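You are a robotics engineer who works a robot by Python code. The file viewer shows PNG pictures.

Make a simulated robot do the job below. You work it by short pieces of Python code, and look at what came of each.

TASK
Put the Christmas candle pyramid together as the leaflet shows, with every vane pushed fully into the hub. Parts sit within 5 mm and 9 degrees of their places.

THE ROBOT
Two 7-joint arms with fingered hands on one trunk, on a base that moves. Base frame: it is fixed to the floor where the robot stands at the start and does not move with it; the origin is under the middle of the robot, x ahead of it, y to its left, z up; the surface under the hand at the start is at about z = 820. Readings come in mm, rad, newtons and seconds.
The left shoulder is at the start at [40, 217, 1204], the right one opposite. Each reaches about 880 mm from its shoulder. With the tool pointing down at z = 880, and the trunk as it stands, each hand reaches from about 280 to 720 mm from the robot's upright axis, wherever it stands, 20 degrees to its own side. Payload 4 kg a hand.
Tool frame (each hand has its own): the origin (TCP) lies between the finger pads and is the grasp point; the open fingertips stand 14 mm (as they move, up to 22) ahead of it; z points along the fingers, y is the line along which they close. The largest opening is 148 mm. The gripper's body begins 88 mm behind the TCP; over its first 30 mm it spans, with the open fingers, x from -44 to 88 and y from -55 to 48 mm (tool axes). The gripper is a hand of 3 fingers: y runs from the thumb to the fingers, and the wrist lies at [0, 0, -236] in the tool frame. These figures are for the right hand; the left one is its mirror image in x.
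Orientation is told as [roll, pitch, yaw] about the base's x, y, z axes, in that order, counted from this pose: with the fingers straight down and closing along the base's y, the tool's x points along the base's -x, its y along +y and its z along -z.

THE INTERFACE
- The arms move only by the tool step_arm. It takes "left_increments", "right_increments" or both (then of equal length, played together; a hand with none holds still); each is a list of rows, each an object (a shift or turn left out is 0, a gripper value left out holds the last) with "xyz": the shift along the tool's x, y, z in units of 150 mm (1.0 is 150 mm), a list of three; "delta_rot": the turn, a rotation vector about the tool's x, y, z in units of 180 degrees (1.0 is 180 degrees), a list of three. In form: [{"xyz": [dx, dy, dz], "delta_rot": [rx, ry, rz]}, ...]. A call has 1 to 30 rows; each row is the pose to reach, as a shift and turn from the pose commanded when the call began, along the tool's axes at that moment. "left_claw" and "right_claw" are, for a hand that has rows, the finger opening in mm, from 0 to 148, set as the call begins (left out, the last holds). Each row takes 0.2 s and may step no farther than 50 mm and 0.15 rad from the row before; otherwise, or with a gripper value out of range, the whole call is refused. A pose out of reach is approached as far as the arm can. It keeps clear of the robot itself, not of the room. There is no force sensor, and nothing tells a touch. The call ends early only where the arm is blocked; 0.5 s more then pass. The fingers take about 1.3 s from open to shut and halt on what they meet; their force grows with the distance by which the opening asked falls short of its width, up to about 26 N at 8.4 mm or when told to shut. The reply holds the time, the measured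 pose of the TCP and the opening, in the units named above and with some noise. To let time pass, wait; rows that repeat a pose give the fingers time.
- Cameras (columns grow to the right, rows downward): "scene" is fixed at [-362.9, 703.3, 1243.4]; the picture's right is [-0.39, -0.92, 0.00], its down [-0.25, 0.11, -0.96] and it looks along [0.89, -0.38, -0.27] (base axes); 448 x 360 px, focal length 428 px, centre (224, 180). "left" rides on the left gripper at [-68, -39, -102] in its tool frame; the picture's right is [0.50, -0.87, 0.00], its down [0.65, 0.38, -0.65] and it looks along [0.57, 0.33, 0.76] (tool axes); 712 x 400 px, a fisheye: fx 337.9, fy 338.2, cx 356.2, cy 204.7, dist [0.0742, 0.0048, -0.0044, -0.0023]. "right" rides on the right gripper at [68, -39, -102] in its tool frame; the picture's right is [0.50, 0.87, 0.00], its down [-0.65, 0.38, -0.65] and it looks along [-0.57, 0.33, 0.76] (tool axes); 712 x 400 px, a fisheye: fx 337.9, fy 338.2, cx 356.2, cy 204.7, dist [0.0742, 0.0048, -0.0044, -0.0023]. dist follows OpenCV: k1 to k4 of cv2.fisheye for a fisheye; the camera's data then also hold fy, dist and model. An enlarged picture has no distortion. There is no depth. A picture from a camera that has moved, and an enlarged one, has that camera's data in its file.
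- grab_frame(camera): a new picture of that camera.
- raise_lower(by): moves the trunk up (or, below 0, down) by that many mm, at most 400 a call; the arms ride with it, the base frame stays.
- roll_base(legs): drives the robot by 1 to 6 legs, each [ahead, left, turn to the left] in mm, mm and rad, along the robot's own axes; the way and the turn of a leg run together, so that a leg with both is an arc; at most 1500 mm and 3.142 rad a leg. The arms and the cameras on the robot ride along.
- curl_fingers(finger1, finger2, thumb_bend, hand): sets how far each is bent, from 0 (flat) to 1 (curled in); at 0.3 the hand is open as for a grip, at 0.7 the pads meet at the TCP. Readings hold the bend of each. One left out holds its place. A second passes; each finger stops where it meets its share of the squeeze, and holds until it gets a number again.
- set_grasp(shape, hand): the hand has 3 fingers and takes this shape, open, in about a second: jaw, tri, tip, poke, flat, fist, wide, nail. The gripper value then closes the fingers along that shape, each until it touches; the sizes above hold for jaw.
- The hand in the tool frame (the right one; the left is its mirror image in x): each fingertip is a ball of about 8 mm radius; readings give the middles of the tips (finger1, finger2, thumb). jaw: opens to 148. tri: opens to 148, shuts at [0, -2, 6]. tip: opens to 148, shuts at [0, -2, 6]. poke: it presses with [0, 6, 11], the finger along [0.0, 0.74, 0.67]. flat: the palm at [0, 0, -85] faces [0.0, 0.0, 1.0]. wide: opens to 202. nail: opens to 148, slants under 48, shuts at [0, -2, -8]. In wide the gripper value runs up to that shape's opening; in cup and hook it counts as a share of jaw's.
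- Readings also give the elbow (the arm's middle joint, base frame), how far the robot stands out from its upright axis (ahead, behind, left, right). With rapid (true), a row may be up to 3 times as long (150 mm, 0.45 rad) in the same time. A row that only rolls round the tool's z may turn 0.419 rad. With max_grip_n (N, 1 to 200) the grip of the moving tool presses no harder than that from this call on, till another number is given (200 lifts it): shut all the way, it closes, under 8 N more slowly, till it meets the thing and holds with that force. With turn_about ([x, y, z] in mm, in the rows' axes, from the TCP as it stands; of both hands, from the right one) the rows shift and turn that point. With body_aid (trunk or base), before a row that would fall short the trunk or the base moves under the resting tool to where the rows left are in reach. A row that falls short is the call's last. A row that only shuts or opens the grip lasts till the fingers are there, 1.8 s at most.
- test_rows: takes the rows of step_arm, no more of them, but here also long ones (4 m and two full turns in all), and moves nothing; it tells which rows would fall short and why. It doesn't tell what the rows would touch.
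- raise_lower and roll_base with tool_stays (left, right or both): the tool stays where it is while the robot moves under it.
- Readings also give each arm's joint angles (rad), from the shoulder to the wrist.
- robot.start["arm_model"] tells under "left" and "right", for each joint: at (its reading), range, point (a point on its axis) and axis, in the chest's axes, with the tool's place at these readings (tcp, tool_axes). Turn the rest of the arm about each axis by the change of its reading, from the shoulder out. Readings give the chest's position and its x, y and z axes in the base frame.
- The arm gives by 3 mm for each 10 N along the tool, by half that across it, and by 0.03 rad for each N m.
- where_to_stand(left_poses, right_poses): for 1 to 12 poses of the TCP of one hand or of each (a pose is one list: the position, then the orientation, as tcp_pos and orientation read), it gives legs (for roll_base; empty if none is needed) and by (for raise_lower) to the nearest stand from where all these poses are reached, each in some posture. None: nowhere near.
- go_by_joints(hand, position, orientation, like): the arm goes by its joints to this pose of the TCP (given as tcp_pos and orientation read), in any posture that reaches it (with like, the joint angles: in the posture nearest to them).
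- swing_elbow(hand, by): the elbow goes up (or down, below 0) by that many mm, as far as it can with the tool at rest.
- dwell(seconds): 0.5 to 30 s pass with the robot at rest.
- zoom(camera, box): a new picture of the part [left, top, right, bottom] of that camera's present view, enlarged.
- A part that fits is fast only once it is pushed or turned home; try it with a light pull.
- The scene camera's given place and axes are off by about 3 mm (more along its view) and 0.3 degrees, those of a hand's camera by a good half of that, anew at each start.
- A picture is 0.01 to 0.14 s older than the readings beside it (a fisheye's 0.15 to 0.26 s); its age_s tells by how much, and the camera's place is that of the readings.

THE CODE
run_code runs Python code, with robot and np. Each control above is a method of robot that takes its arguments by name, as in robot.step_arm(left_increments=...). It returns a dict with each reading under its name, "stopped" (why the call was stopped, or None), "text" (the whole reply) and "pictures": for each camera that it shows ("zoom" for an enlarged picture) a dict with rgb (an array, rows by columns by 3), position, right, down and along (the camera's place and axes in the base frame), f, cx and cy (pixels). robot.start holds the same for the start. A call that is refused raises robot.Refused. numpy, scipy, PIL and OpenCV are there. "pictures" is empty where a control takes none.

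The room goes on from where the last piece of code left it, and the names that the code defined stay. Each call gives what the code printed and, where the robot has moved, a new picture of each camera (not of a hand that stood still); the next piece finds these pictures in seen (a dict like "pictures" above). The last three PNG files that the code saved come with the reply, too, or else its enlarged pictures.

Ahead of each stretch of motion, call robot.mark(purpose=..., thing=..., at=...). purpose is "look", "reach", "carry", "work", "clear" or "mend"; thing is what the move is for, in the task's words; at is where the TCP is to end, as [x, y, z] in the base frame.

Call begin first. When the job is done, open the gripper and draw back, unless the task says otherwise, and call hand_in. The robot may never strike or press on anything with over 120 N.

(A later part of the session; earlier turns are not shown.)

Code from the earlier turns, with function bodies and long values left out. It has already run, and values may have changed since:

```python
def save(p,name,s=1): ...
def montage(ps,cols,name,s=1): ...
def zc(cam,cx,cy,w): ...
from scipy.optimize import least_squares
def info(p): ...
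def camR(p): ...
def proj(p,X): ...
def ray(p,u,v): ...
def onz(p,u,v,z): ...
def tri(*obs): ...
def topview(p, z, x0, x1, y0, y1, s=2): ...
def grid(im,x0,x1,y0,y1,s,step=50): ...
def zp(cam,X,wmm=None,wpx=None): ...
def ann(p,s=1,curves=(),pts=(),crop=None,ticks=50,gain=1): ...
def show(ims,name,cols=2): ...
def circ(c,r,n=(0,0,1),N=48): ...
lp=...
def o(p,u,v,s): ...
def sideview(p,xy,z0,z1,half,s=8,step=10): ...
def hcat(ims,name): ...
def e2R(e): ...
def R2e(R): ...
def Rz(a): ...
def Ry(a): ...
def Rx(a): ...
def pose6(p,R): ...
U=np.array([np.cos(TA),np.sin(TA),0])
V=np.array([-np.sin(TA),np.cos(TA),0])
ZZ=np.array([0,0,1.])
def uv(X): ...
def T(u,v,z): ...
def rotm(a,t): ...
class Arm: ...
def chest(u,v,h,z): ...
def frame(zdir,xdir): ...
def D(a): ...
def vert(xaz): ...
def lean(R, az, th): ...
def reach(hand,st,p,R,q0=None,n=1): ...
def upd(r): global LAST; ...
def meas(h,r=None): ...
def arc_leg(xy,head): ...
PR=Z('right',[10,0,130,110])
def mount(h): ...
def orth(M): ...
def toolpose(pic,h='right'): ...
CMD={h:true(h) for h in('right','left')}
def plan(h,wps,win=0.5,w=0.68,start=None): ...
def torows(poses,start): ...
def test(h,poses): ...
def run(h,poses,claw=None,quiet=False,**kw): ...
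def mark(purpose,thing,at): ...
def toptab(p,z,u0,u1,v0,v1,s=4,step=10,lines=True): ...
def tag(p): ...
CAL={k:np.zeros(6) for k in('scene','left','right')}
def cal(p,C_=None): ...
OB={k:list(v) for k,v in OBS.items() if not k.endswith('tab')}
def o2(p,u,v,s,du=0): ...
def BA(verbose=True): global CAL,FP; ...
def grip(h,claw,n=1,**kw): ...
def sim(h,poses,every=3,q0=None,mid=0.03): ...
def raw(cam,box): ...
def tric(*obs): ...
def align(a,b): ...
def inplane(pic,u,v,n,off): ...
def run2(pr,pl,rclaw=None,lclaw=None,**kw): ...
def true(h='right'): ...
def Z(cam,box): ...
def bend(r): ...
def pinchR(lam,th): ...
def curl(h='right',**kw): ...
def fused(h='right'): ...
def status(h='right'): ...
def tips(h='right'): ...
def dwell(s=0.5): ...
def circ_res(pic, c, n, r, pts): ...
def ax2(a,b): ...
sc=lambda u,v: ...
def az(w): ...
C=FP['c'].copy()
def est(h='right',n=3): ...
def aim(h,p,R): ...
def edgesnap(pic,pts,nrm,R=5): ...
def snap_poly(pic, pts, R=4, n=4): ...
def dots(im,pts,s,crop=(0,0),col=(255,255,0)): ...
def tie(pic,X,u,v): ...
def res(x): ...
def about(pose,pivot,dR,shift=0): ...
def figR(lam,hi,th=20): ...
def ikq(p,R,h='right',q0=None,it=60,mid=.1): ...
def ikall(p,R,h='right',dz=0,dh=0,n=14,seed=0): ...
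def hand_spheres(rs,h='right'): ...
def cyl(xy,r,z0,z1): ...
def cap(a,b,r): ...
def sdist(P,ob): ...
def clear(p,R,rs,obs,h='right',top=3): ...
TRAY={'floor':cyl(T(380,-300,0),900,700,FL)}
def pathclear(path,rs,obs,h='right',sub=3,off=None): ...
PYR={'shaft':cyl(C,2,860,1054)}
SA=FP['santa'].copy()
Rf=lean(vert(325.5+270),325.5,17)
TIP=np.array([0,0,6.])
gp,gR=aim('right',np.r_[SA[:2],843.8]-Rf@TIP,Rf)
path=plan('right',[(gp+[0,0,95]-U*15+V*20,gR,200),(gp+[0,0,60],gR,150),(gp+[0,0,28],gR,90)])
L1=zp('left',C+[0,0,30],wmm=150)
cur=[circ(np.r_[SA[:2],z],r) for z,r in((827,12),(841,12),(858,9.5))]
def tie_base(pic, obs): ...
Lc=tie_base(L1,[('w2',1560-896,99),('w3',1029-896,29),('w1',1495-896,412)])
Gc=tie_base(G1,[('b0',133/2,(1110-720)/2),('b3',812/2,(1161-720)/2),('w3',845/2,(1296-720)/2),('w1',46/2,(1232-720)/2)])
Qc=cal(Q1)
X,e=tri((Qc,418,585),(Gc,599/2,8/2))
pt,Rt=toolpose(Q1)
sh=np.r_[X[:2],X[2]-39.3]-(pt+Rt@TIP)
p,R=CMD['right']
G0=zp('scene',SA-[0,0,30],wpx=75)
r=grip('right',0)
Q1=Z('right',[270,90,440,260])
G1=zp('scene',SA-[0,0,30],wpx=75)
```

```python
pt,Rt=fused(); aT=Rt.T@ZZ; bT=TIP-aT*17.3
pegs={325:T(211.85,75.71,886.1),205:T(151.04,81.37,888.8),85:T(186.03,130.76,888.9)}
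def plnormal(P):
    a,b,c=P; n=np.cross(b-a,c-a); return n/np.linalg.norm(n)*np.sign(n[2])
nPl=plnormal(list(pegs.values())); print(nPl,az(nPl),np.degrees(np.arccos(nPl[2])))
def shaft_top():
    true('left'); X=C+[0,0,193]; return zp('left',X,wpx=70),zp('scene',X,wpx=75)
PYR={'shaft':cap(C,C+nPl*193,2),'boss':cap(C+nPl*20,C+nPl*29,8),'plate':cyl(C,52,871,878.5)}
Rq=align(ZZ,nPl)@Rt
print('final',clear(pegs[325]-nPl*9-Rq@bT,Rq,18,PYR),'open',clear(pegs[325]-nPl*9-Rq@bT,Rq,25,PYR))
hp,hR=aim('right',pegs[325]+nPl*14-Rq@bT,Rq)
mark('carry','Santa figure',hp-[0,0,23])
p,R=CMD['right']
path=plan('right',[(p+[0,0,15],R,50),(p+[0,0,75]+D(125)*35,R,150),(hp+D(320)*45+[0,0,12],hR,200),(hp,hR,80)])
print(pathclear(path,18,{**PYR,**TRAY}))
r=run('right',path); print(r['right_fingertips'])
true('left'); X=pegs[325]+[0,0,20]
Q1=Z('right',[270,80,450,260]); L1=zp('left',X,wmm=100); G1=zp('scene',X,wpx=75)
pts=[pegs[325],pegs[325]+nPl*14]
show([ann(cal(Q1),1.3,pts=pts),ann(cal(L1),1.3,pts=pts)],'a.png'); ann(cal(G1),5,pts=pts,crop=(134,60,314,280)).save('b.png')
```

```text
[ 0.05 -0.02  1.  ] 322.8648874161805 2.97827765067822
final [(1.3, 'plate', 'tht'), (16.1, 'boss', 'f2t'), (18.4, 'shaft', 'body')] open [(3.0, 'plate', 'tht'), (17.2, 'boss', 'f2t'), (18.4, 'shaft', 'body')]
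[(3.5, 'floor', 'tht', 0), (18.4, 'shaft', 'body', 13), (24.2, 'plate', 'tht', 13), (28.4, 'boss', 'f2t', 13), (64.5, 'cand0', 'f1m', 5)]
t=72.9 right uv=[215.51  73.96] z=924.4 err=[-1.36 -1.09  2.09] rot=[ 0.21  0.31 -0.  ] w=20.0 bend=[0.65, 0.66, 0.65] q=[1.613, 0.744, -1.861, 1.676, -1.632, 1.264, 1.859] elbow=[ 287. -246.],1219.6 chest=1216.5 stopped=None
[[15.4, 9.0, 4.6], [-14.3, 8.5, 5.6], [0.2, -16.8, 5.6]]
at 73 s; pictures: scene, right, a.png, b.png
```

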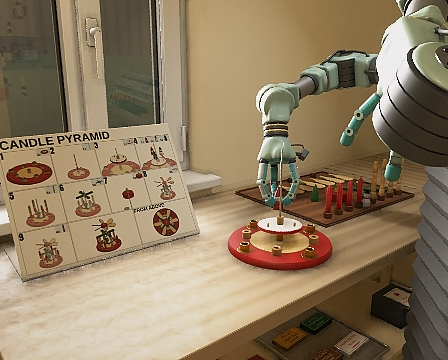

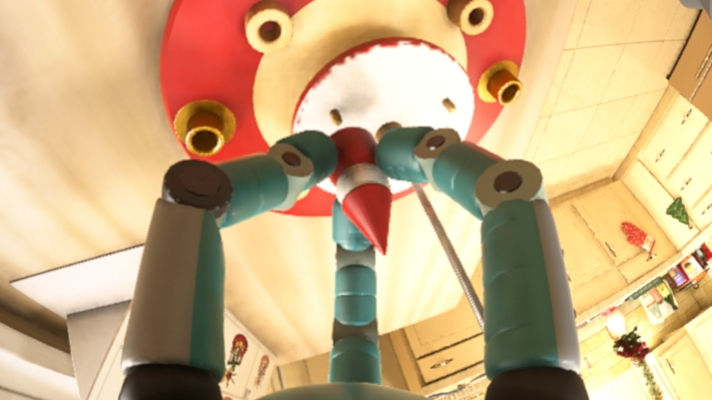

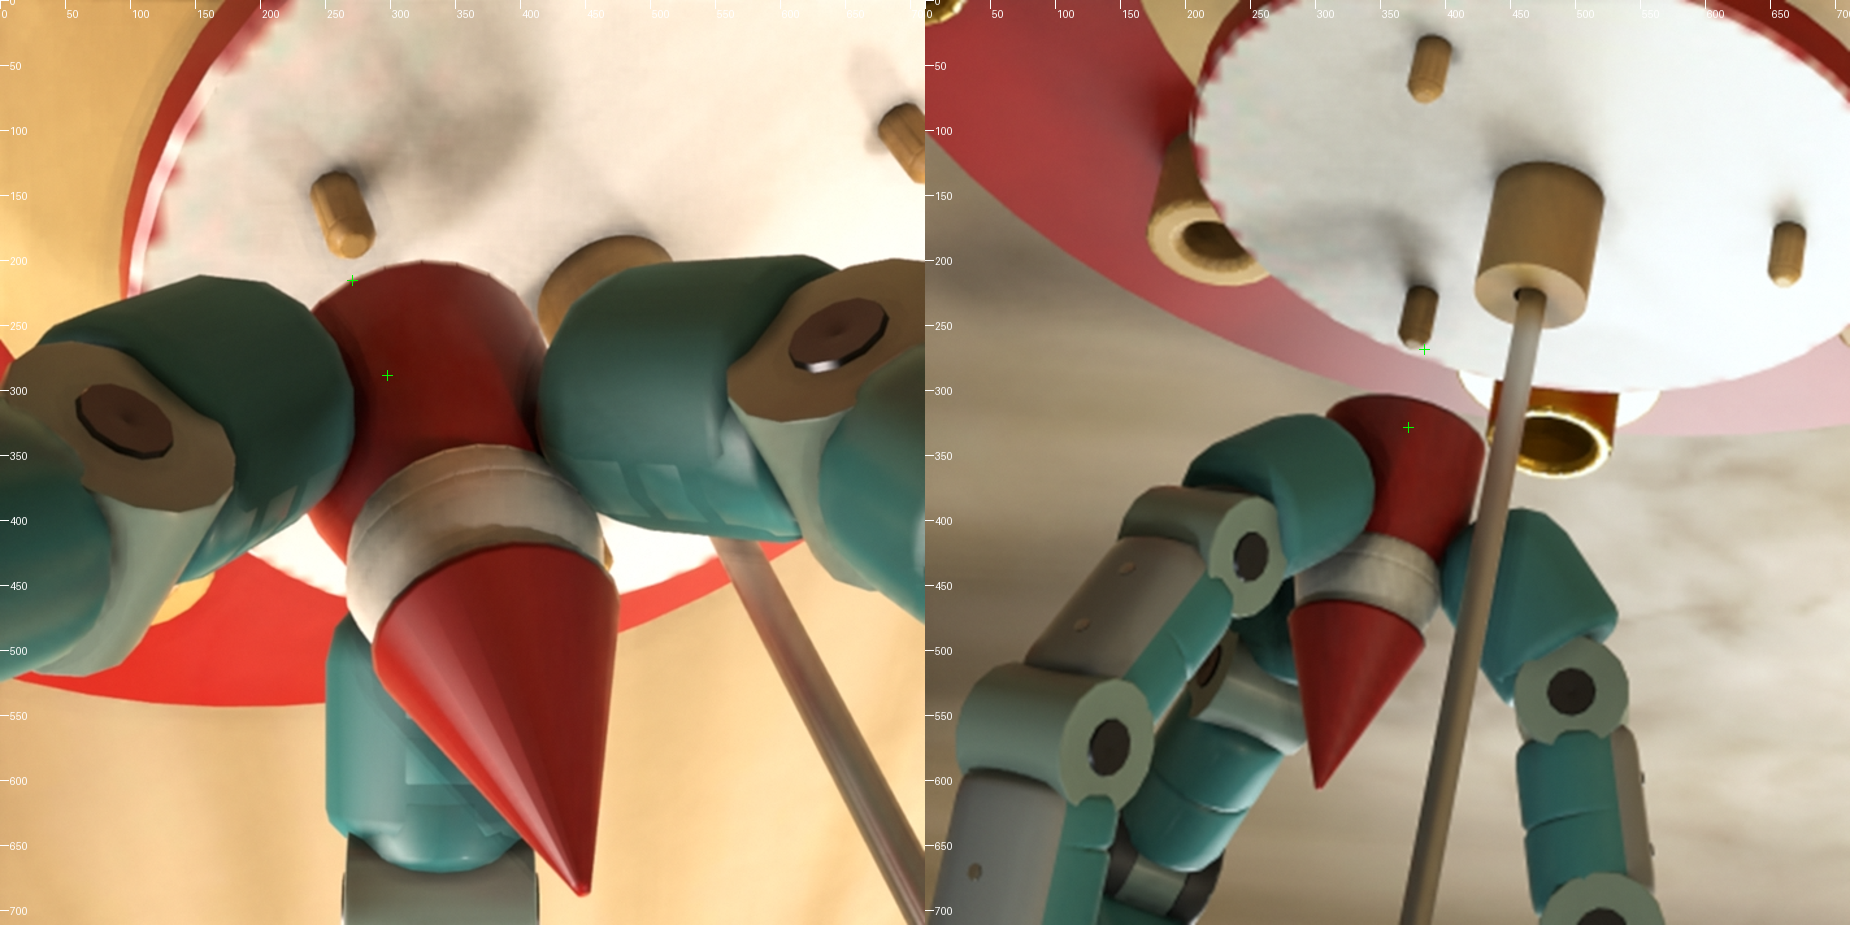

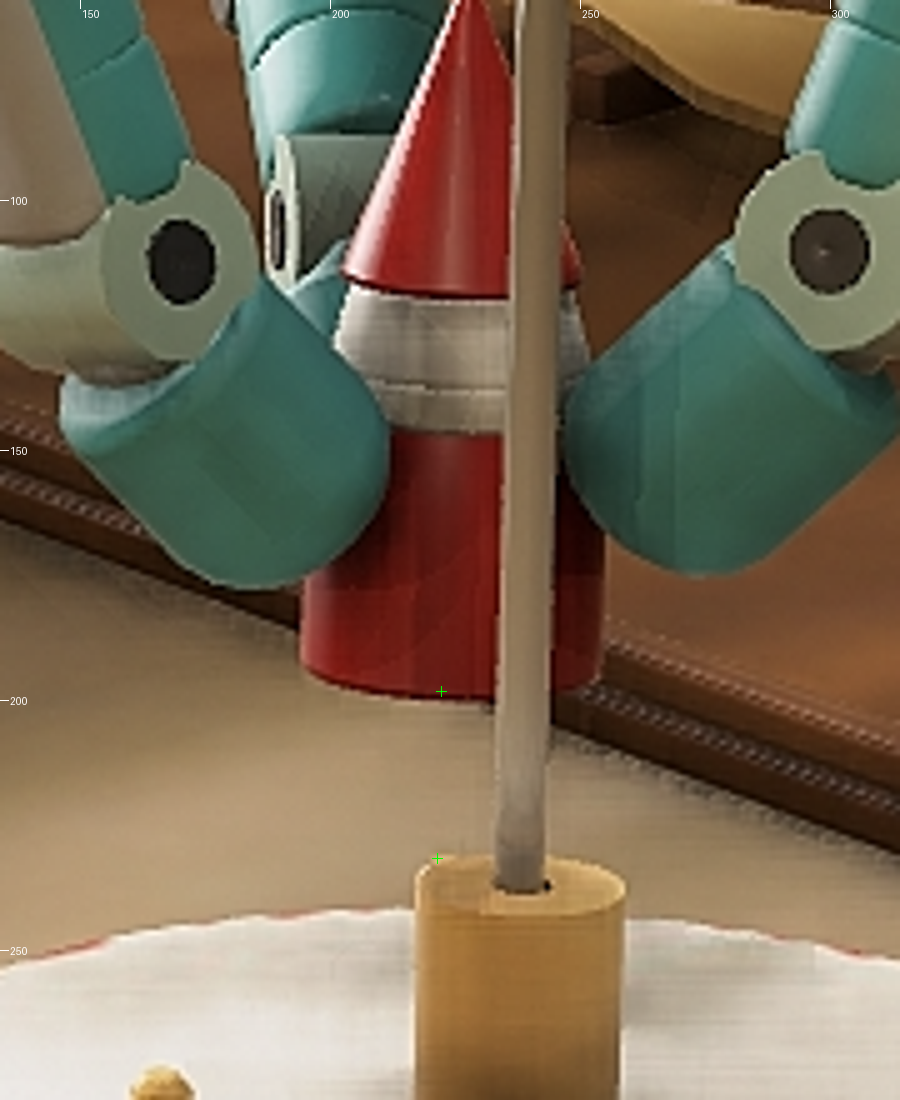

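```python
def jointfit(pics,statics,obs,x0,prior=None,sig=2.0,verbose=True):
    """pics: list; statics: {name:[(i,u,v)..]} free 3D points; obs(P,x)->residual list; camera shifts are nuisance"""
    Pc=[cal(p) for p in pics]; names=list(statics)
    X0=[tri(*[(Pc[i],u,v) for i,u,v in statics[k]])[0] for k in names]; n=len(Pc); m=len(names)
    def un(z):
        P=[]
        for i,q in enumerate(Pc): q=dict(q); q['position']=q['position']+z[3*i:3*i+3]; P.append(q)
        return P,z[3*n:3*n+3*m].reshape(-1,3),z[3*n+3*m:]
    def res(z):
        P,X,x=un(z); r=list(z[:3*n]/sig*0.7)
        for k,Xk in zip(names,X):
            for i,u,v in statics[k]: r+=list(2*(proj(P[i],Xk)[0]-[u,v])*(2 if tag(pics[i])=='scene' else 1))
        return r+list(obs(P,x))
    s=least_squares(res,np.r_[np.zeros(3*n),np.ravel(X0),x0],loss='soft_l1'); P,X,x=un(s.x)
    if verbose: print('rms',np.sqrt(np.mean(s.fun[3*n:]**2)).round(2),'max',np.abs(s.fun[3*n:]).max().round(1),'shifts',s.x[:3*n])
    return P,dict(zip(names,X)),x
def A(pts,s,off=(0,0),crop=(0,0)): return (np.array(pts,float)-off)/s+crop
aQ=snap_poly(Q1,A([(320,299),(345,282),(385,266),(425,261),(465,266),(505,287),(530,316)],1.3),3,2)
aL=snap_poly(L1,A([(1332,409),(1350,399),(1385,394),(1420,398),(1455,411),(1476,428)],1.3,(925,0)),3,2)
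aG=A([(307,670),(340,688),(400,697),(450,700),(490,700),(570,690),(598,678)],5,crop=(134,60))
st={'peg':[(0,353/1.3,243/1.3),(1,(1413-925)/1.3,342/1.3)],'boss':[(1,(1530-925)/1.3,295/1.3),(2,521/5+134,886/5+60)]}
def obs(P,x):
    c=x[:3];n=ax2(*x[3:5]); tp_=c+n*x[6]
    return circ_res(P[0],c,n,x[5],aQ)+circ_res(P[1],c,n,x[5],aL)+[2*e for e in circ_res(P[2],c,n,x[5],aG)]+list(2*(proj(P[0],tp_)[0]-A((583,891),1.3)))+list(2*(proj(P[1],tp_)[0]-A((1319,785),1.3,(925,0))))+[(x[5]-11.8)/.2,(x[6]-56.5)/.5]
P,X,x=jointfit([Q1,L1,G1],st,obs,np.r_[pegs[325]+nPl*14,nPl[:2],12,56.5])
d=x[:3]-X['peg']; nF=ax2(*x[3:5]); print(x,'lat',d-nPl*(d@nPl),'gap',d@nPl,'tilt',np.degrees(np.cross(nF,nPl)),X['peg']-pegs[325])
pt,Rt=toolpose(Q1); print('axis in tool',Rt.T@nF,aT)
```

```text
rms 0.6 max 2.2 shifts [ 1.25  0.14  0.82 -0.06 -0.33 -0.45 -1.17  0.19 -0.34]
[481.31 199.84 901.63   0.09  -0.04  11.72  55.78] lat [-1.49  1.58  0.1 ] gap 17.313463112578134 tilt [-1.34 -2.38  0.02] [ 0.8  -2.17 -1.86]
axis in tool [ 0.01  0.25 -0.97] [ 0.    0.3  -0.96]
at 73 s; pictures: none, as the robot has not moved
```

```python
def insert(h,foot,nF,target,nT_,depth,pic,pre=4,v1=30,v2=14,extra=None):
    """foot,target measured in the frame of hand picture pic (after its shift)"""
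    pt,Rt=toolpose(pic,h); p,R=CMD[h]
    d=foot-target; gap=d@nT_; lat=d-nT_*gap
    pv=p+(foot-pt)
    p1,R1=about((p,R),pv,align(nF,nT_),-lat)
    w=[(p1-nT_*(gap-pre-3),R1,v1),(p1-nT_*(gap-pre),R1,v1*.6),(p1-nT_*(gap+depth),R1,v2)] if gap>pre+4 else [(p1,R1,8),(p1-nT_*(gap+depth),R1,v2)]
    return plan(h,w,win=.35)
path=insert('right',x[:3],nF,X['peg'],nPl,9.3,Q1)
r=run('right',path); print(r['right_fingertips'])
true('left'); Xc=pegs[325]+[0,0,10]
Q2=Z('right',[270,80,450,260]); L2=zp('left',Xc,wmm=100); G2=zp('scene',Xc,wpx=75)
show([ann(Q2,1.2),ann(L2,1.2),ann(G2,4,crop=(114,80,334,280))],'a.png')
```

```text
t=75.1 right uv=[215.17  72.73] z=898.8 err=[-0.67 -1.85  3.01] rot=[ 0.12 -0.05 -0.07] w=20.1 bend=[0.65, 0.66, 0.65] q=[1.585, 0.71, -1.892, 1.665, -1.691, 1.243, 1.908] elbow=[ 286. -233.],1213.4 chest=1216.6 stopped=None
[[15.5, 9.7, 5.5], [-15.0, 7.5, 5.6], [0.2, -16.8, 5.6]]
at 75 s; pictures: scene, right, a.png
```

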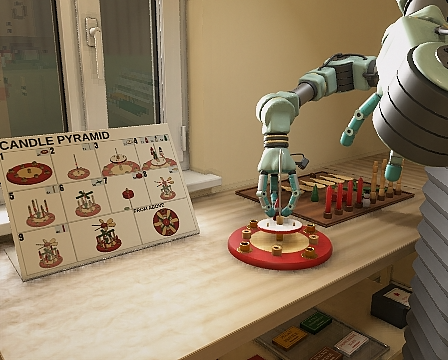

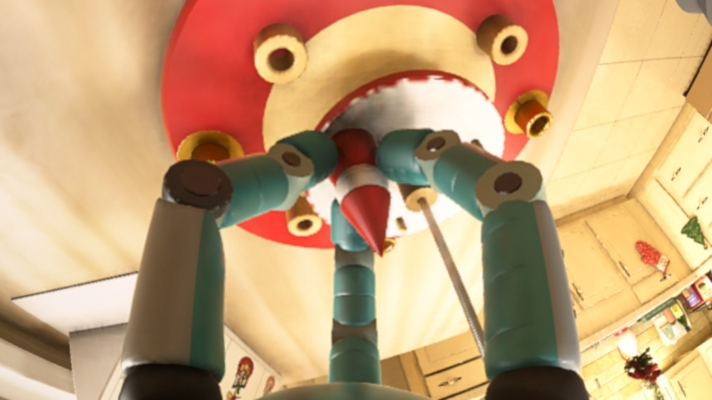

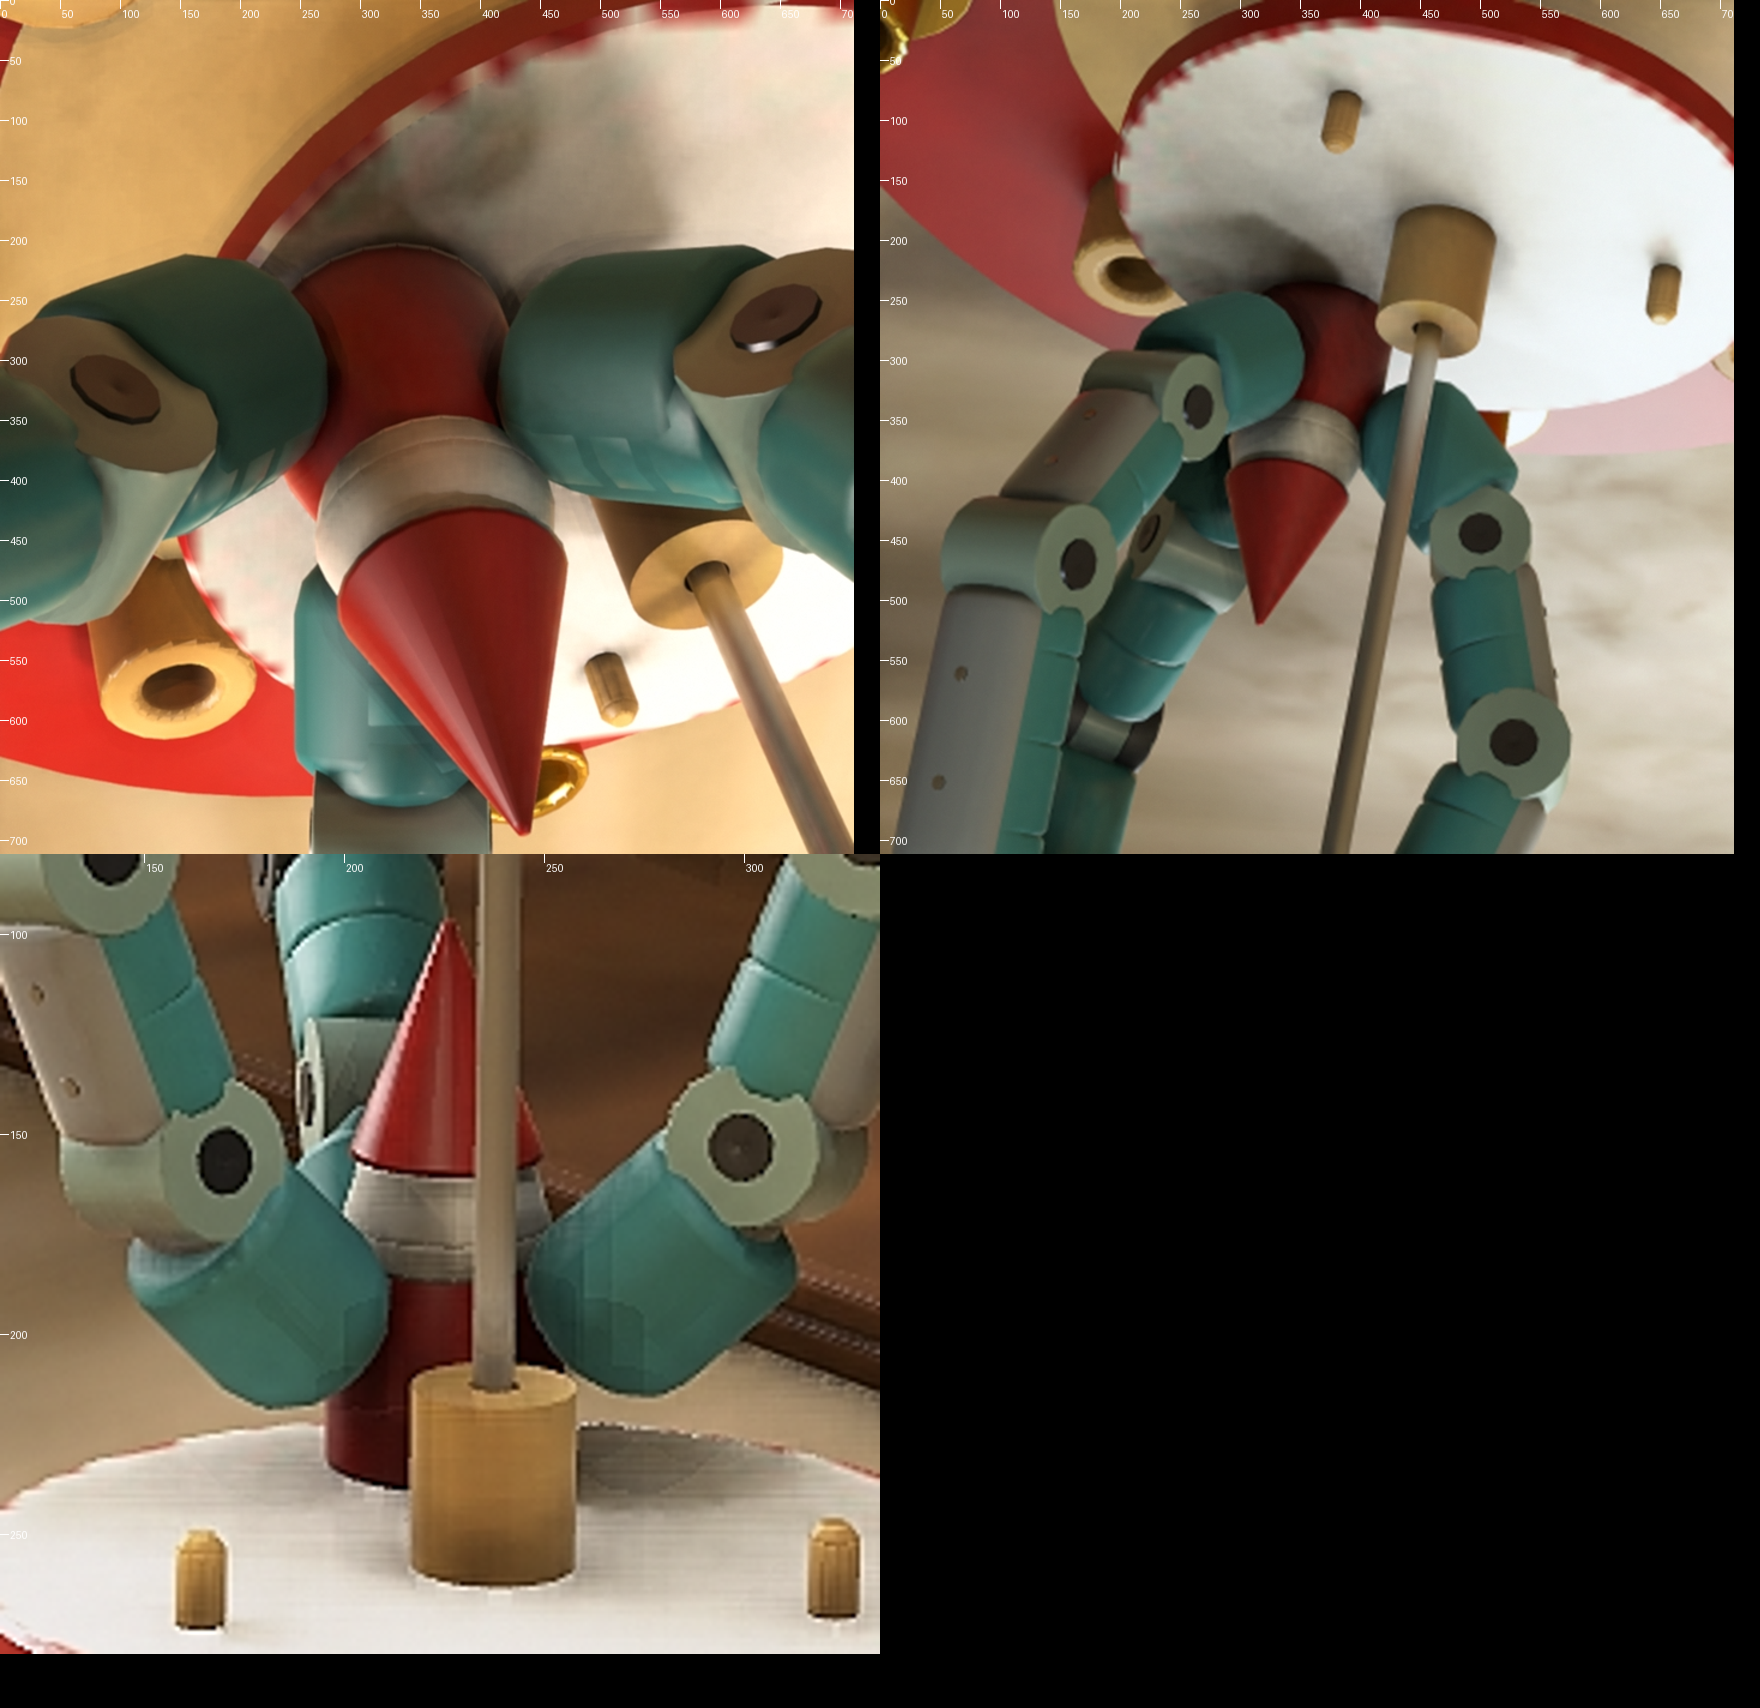

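```python
ptq,Rtq=toolpose(Q1); shq=P[0]['position']-cal(Q1)['position']
fT=Rtq.T@(x[:3]-ptq-shq); aT2=Rtq.T@nF; print('axis at tip level',fT+aT2*(5.5-fT[2])/aT2[2])
W1=Z('right',[220,0,340,120]); W2=Z('right',[460,0,580,150]); W3=Z('right',[260,170,360,270])
show([ann(cal(W),1,pts=[FP[k] for k in lp]) for W in (W1,W2,W3)],'a.png',2)
```

```text
axis at tip level [1.15 1.02 5.5 ]
at 75 s; pictures: a.png
```

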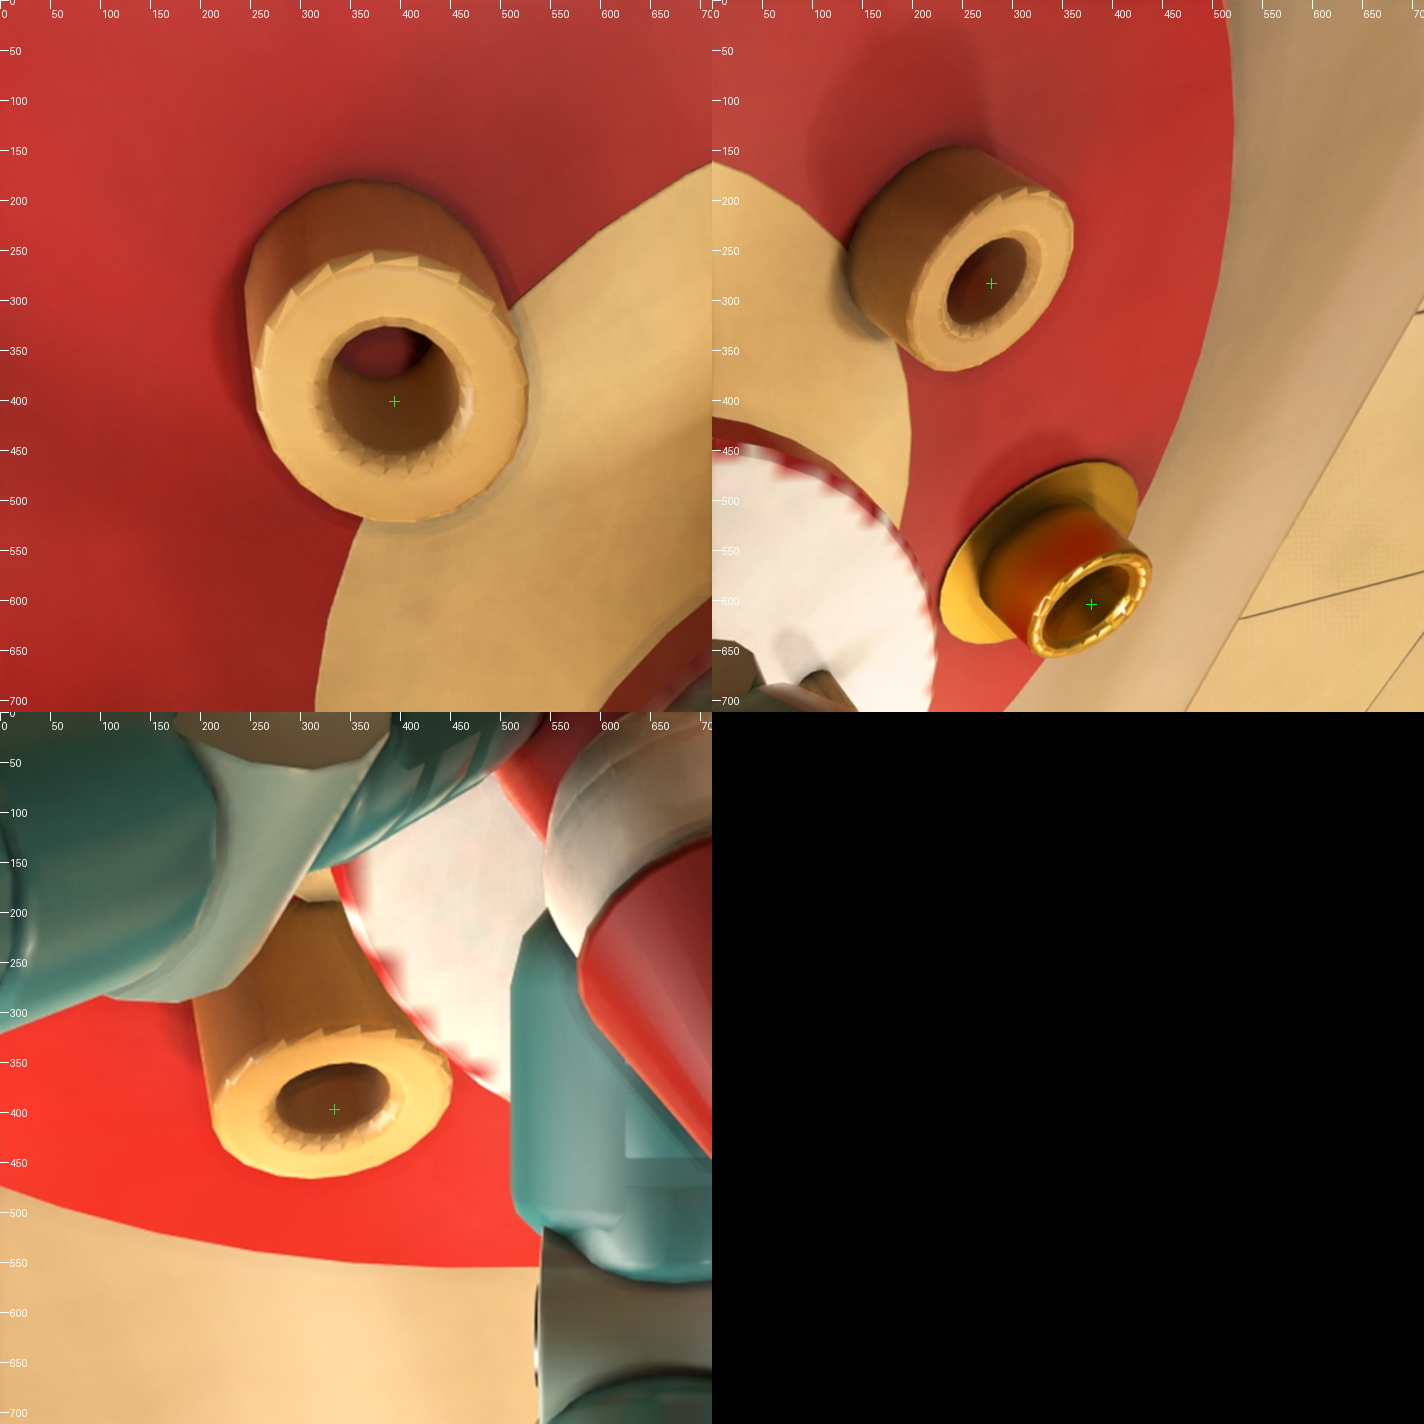

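```python
OB['w0'].append((W1,393,394)); OB['w3'].append((W2,988-712,281)); OB['b2'].append((W2,1089-712,604)); OB['w1'].append((W3,332,1103-712))
for k in('pegA','pegB','pegC'): OB[k]=[ob for ob in OB[k] if ob[0] is not PR]
OB.pop('pegC')
def BA2():
    global CAL,FP
    keys=list(OB); X0=np.array([FP.get(k,tri(*OB[k])[0]) for k in keys])
    pk=lambda p:(tag(p),)+tuple(np.round(p['position'],1)); poses=sorted({pk(p) for k in keys for p,_,_ in OB[k] if tag(p)!='scene'}); nP_=len(poses)
    sc_=np.array([1,1,1,.001,.001,.001])
    def res(x,detail=False):
        Cc={k:x[6*i:6*i+6]*sc_ for i,k in enumerate(('scene','left','right'))}; N=x[18:18+6*nP_].reshape(-1,6); X=x[18+6*nP_:].reshape(-1,3); r=[];cache={};det={}
        for i,k in enumerate(keys):
            for p,u,v in OB[k]:
                if id(p) not in cache:
                    t=tag(p); c=Cc[t]+(N[poses.index(pk(p))]*sc_ if t!='scene' else 0); cache[id(p)]=cal(p,{t:c})
                e=proj(cache[id(p)],X[i])[0]-[u,v]; r+=list(e/0.7); det.setdefault(k,[]).append(round(float(np.linalg.norm(e)),1))
        if detail: return det
        r+=list(x[0:6]/[2,2,4,4,4,4])+list(x[6:18]/np.tile([1.2,1.2,1.8,2.5,2.5,2.5],2))+list((N/[.6,.6,.6,1.3,1.3,1.3]).ravel())
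        for grp in([k for k in lp if k!='c'],[f'cand{i}' for i in range(4)],['v3tab','v2tab','v3cl','v3cr','v4cl','v4cr','v3sr','v3sl'],['x_far_l','x_far_r','x_near_r']):
            zs=np.array([X[keys.index(k)][2] for k in grp]); r+=list((zs-zs.mean())/(0.15 if len(grp)!=8 or 'w0' in grp else .4))
        return np.array(r)
    s=least_squares(res,np.r_[np.zeros(18+6*nP_),X0.ravel()],loss='soft_l1',f_scale=2)
    CAL={k:s.x[6*i:6*i+6]*sc_ for i,k in enumerate(('scene','left','right'))}; FP=dict(zip(keys,s.x[18+6*nP_:].reshape(-1,3)))
    sd=np.sqrt(np.diag(np.linalg.inv(s.jac.T@s.jac)))
    for i,k in enumerate(CAL): print(k,s.x[6*i:6*i+6],'sd',sd[6*i:6*i+6])
    print(s.x[18:18+6*nP_].reshape(-1,6))
    det=res(s.x,True)
    for k in keys: print(k,uv(FP[k]),FP[k][2].round(1),det[k])
BA2()
```

```text
scene [ 1.29 -0.7   1.78  0.01 -1.18 -0.65] sd [1.1  1.24 2.   1.04 0.91 1.12]
left [-0.11 -0.62 -0.85  1.05 -1.61  1.02] sd [0.72 0.74 0.79 1.57 1.61 1.49]
right [ 0.32 -0.88 -1.16 -0.87 -0.95 -0.33] sd [0.45 0.46 0.55 1.19 1.21 1.  ]
[[ 0.29  0.06  0.17  0.01  0.28  0.32]
 [-0.32 -0.21 -0.26  0.27 -0.72 -0.05]
 [-0.36  0.05 -0.05  0.37 -0.69 -0.07]
 [ 0.19  0.05 -0.3  -0.19  0.75  0.22]
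 [-0.26 -0.16  0.13  0.07 -0.22  0.2 ]
 [ 0.22  0.03  0.06 -0.01  0.24 -0.08]
 [ 0.26 -0.24  0.27  0.19 -0.01 -0.87]
 [-0.15  0.49  0.06 -0.35 -0.09 -0.07]
 [ 0.17 -0.42 -0.3  -0.32 -0.21  0.57]]
cand0 [ 231.93 -138.63] 923.0 [0.0, 0.0]
cand1 [ 232.16 -185.46] 923.0 [0.1, 0.2]
cand2 [ 232.31 -232.46] 923.0 [0.4, 0.6]
cand3 [ 232.44 -279.27] 923.0 [0.2, 0.2]
santa [ 351.87 -123.69] 882.5 [0.3, 0.4]
snow [ 225.85 -306.97] 878.4 [0.0, 0.1]
hub [ 322.4  -293.74] 880.9 [0.6, 0.8]
post0 [ 232.27 -347.95] 955.8 [0.6, 1.1]
post1 [ 232.53 -394.74] 955.8 [0.3, 0.4]
post2 [ 232.44 -441.43] 956.0 [0.3, 0.5]
shaftTop [ 543.16 -272.38] 839.7 [0.2, 0.2]
shaftBot [ 543.1  -487.82] 839.7 [0.8, 1.6, 0.9]
collar [ 542.66 -458.92] 839.7 [0.4, 0.7, 0.2]
pegA [ 479.55 -127.7 ] 842.7 [0.2, 0.1, 0.0]
x_far_l [ 392.63 -372.75] 835.3 [1.0, 2.2, 0.3]
x_far_r [ 392.61 -483.08] 835.2 [0.4, 0.3, 0.3]
traycorner [570.25 -83.07] 830.5 [0.7, 0.7]
c [181.15  97.58] 859.4 [0.5, 0.1, 0.1, 0.2, 0.0]
w0 [231.96  38.4 ] 853.6 [0.2, 0.3, 0.7, 0.1, 0.1]
w1 [240.37 148.47] 853.6 [0.2, 0.5, 0.1, 0.3, 0.1]
w2 [130.33 156.69] 853.6 [0.3, 0.1, 0.5, 0.2, 0.3]
w3 [121.92  46.66] 853.5 [0.2, 0.1, 0.1, 0.4, 0.0]
b0 [280.74  90.01] 853.5 [0.2, 0.3, 0.5, 0.4]
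b1 [188.74 197.08] 853.6 [0.4, 0.3, 0.4, 0.6]
b2 [ 81.3  105.13] 853.6 [0.3, 0.2, 0.4, 0.2, 0.4]
b3 [173.56  -2.13] 853.6 [0.4, 0.4, 0.3, 0.4]
x_near_r [ 282.79 -483.47] 835.2 [0.2, 0.3]
v3tab [ 517.58 -388.61] 835.8 [0.4, 0.3, 0.0]
v2tab [ 517.32 -336.49] 835.7 [0.3, 0.5, 0.2]
v3cl [ 423.45 -368.38] 835.3 [0.6, 0.1]
v3cr [ 423.63 -409.83] 836.1 [0.6, 0.1]
v4cl [ 423.6 -420.5] 835.2 [1.8, 0.6]
v4cr [ 423.76 -462.05] 835.9 [0.3, 0.3]
v3sr [ 467.46 -406.84] 835.7 [0.3, 0.2]
v3sl [ 467.32 -370.89] 835.5 [1.0, 0.3]
plate [ 497.02 -157.74] 852.1 [0.3, 0.2, 0.1]
pegB [ 531.8  -157.38] 842.7 [0.1, 0.0]
at 75 s; pictures: none, as the robot has not moved
```

```python
C=FP['c'].copy(); FL=825.0
TRAY={'floor':cyl(T(380,-300,0),900,700,FL)}
for i in range(4):
    TRAY[f'cand{i}']=cyl(FP[f'cand{i}'],7,FL,918); TRAY[f'wick{i}']=cyl(FP[f'cand{i}'],1,FL,923); TRAY[f'ccup{i}']=cyl(FP[f'cand{i}'],12,FL,841.5)
    if i==3: FP['post3']=2*FP['post2']-FP['post1']
    X_=FP[f'post{i}']; TRAY[f'post{i}']=cyl(X_,8,FL,956); TRAY[f'pcup{i}']=cyl(X_,12,FL,841.5)
TRAY['hub']=cyl(FP['hub'],31,FL,850); TRAY['knob']=cyl(FP['hub'],8,FL,881)
SN=FP['snow'].copy(); best=[]
for lam in (105,115,125):
  for xa in (35,40,45):
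    Rs_=lean(vert(xa),lam,16); p_=np.r_[SN[:2],842.3]-Rs_@TIP
    w=min(clear(p_+[0,0,dz],Rs_,24,{k:v for k,v in TRAY.items() if k!='floor'})[0]+(dz,) for dz in range(0,130,6)); best.append((w,lam,xa))
for b in sorted(best)[::-1]: print(b)
```

```text
((3.3, 'pcup0', 'f2t', 0), 115, 45)
((3.3, 'ccup3', 'tht', 0), 105, 40)
((3.2, 'ccup3', 'tht', 0), 115, 40)
((3.0, 'ccup3', 'tht', 0), 125, 40)
((2.9, 'pcup0', 'f2t', 0), 125, 45)
((2.1, 'cand1', 'cam', 0), 105, 45)
((1.3, 'ccup3', 'tht', 0), 105, 35)
((1.1, 'ccup3', 'tht', 0), 115, 35)
((1.0, 'ccup3', 'tht', 0), 125, 35)
at 75 s; pictures: none, as the robot has not moved
```

```python
p,R=CMD['right']
mark('clear','Santa figure',p+[0,0,60])
grip('right',32,quiet=True)
Rsn=lean(vert(42),115,16); gp,gR=aim('right',np.r_[SN[:2],842.3]-Rsn@TIP,Rsn)
Sm=lambda t: lean(vert(235+(402-235)*t),(325.5+(475-325.5)*t),20*(1-t)+16*t-10*np.sin(np.pi*t))
path=plan('right',[(p+nPl*50,R,110),(p+[0,0,80]+D(310)*35,Sm(.08),160),(T(260,-90,1000),Sm(.45),220),(T(235,-250,985),Sm(.8),220),(gp+[0,0,125],gR,200),(gp+[0,0,52],gR,90)])
santa=cap(pegs[325],pegs[325]+nPl*38,10)
print(len(path),pathclear(path,24,{**PYR,**TRAY,'santa':santa})); sim('right',path,5); r=test('right',path)
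```

```text
31 [(3.0, 'santa', 'f2t', 2), (4.1, 'plate', 'tht', 0), (5.4, 'post0', 'f2d', 27), (9.0, 'cand3', 'tht', 27), (14.8, 'shaft', 'body', 0)]
0 [216.  74.] 900.0 [ 1.58  0.7  -1.88  1.63 -1.68  1.26  1.88] e 0.0 elb [ 286. -230.] 1210.0 wr [275.  36.] 1125.0
5 [240.  35.] 977.0 [ 1.74  0.78 -1.88  1.64 -1.63  1.51  1.39] e 0.0 elb [ 288. -260.] 1255.0 wr [303.  14.] 1203.0
10 [254. -49.] 993.0 [ 1.86  0.91 -1.97  1.8  -1.75  1.68  0.71] e 0.0 elb [ 286. -314.] 1276.0 wr [298. -39.] 1224.0
15 [ 252. -143.] 995.0 [ 1.98  1.11 -2.07  2.04 -1.92  1.8   0.06] e 0.0 elb [ 274. -388.] 1279.0 wr [ 275. -113.] 1228.0
20 [ 236. -245.] 985.0 [ 2.11  1.38 -2.18  2.3  -2.17  2.   -0.68] e 0.0 elb [ 240. -477.] 1251.0 wr [ 240. -199.] 1216.0
25 [ 227. -302.] 962.0 [ 2.05  1.54 -2.19  2.47 -2.5   2.17 -1.32] e 0.0 elb [ 212. -521.] 1218.0 wr [ 200. -243.] 1188.0
30 [ 227. -304.] 898.0 [ 1.76  1.5  -2.17  2.43 -2.57  1.9  -1.15] e 0.0 elb [ 220. -510.] 1210.0 wr [ 199. -245.] 1124.0
31 rows: every row is in reach
right fingertips at the last pose, as now bent (base frame): [[610.0, -156.0, 895.0], [587.0, -190.0, 898.0], [571.0, -154.0, 887.0]]
at 76 s; pictures: scene, right
```

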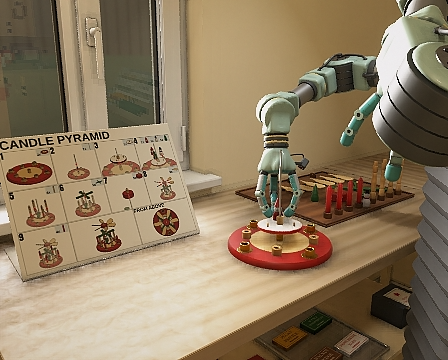

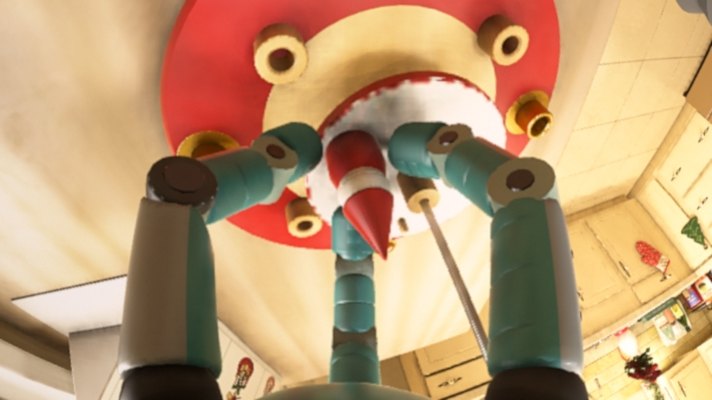

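```python
path=plan('right',[(p+nPl*52,R,120),(p+[0,0,82]+D(310)*35,Sm(.08),170),(T(260,-90,1000),Sm(.45),220),(T(235,-250,985),Sm(.8),220),(gp+[0,0,125],gR,200),(gp+[0,0,52],gR,100)],w=.73)
print(len(path))
mark('reach','snowman figure',gp)
r=run('right',path)
true('left'); Q1=Z('right',[260,40,460,240]); G1=zp('scene',SN-[0,0,10],wpx=75)
L2=zp('left',C+[0,0,30],wmm=150); G2=zp('scene',C+[0,0,30],wpx=75)
cur=[circ(SN,5.5),circ(SN-[0,0,10.5],10),circ(SN-[0,0,41],12.3)]
show([ann(cal(Q1),1.2,curves=cur,pts=[SN]),ann(cal(G1),2,pts=[SN])],'a.png'); show([ann(cal(L2),1.3),ann(cal(G2),2.5)],'b.png')
```

```text
29
t=82.8 right uv=[ 226.04 -305.4 ] z=898.0 err=[-0.53 -1.33 -0.17] rot=[ 0.14  0.01 -0.11] w=31.1 bend=[0.62, 0.61, 0.62] q=[1.981, 1.511, -2.384, 2.45, -2.56, 1.909, -1.143] elbow=[ 219. -513.],1209.4 chest=1213.0 stopped=None
at 83 s; pictures: scene, right, a.png
```

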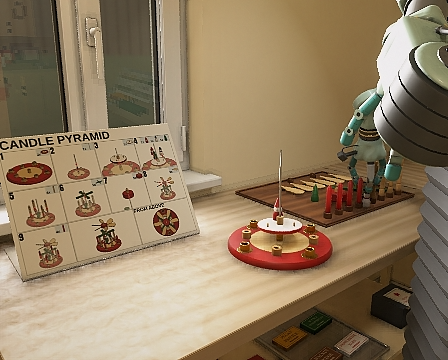

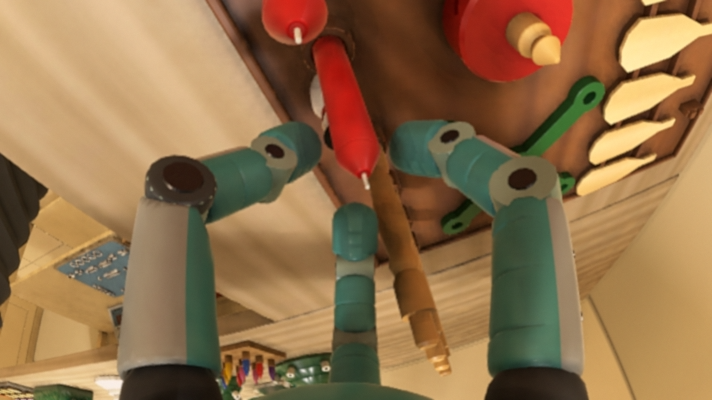

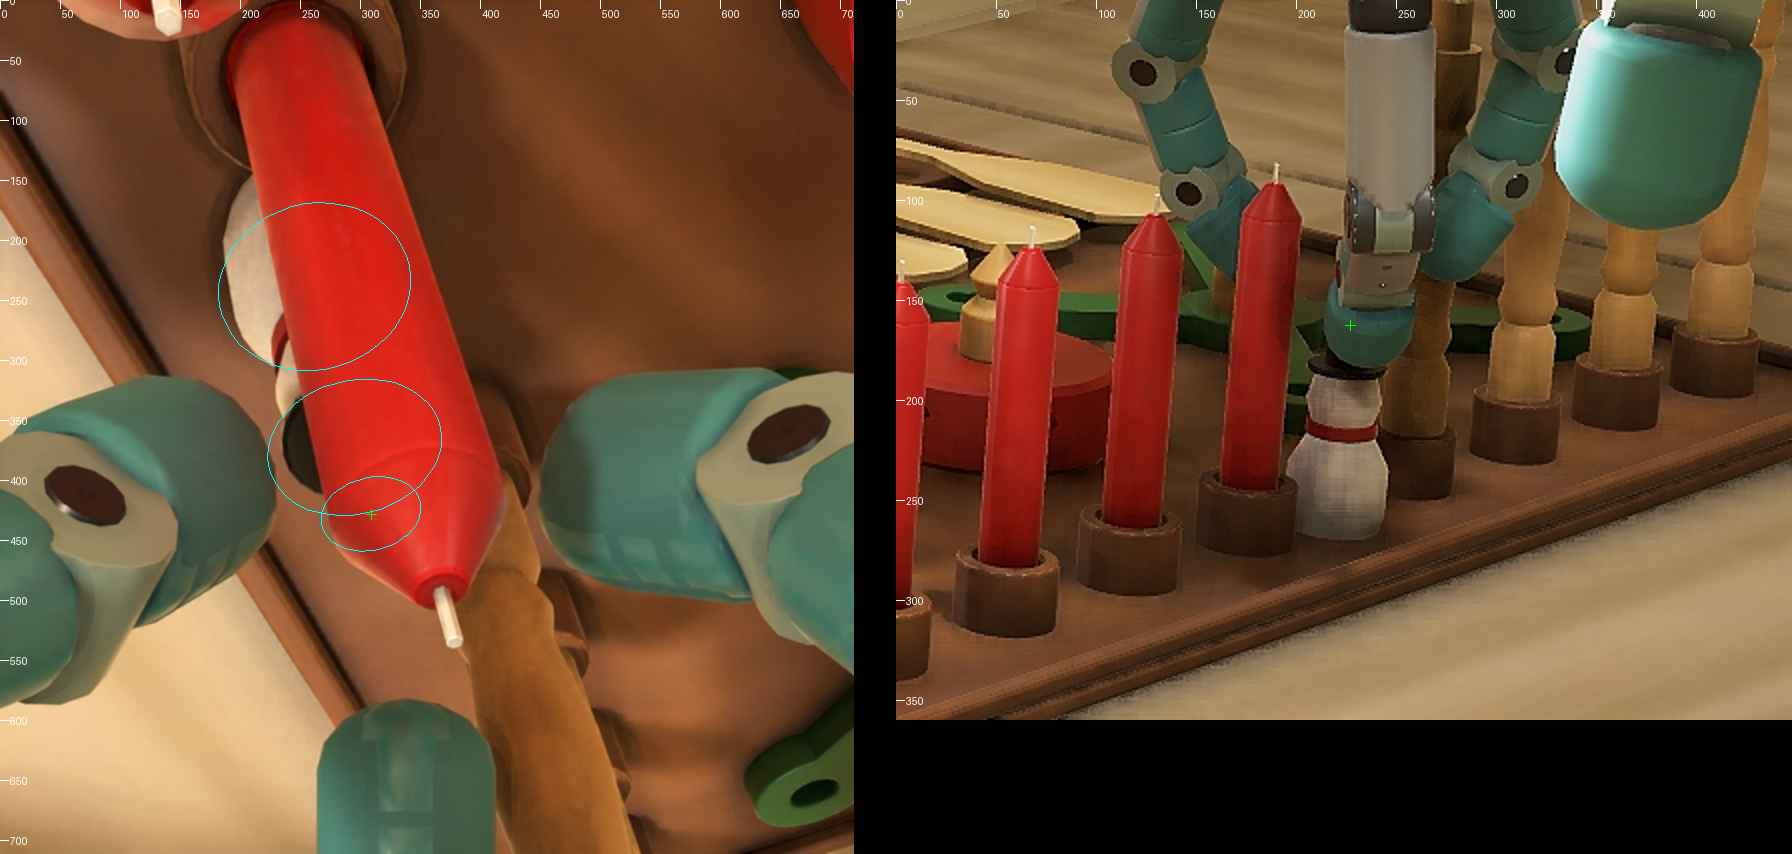

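```python
Q2=Z('right',[390,300,490,400]); Q3=Z('right',[440,0,620,130])
show([ann(cal(Q2),1,pts=[FP['post0'],FP['post1']]),ann(cal(Q3),1,pts=[FP['hub']]),ann(cal(Q1),1,pts=[FP['cand3'],FP['cand2']])],'a.png',3)
show([ann(cal(L2),1.3),ann(cal(G2),2)],'b.png')
```

```text
at 83 s; pictures: b.png
```

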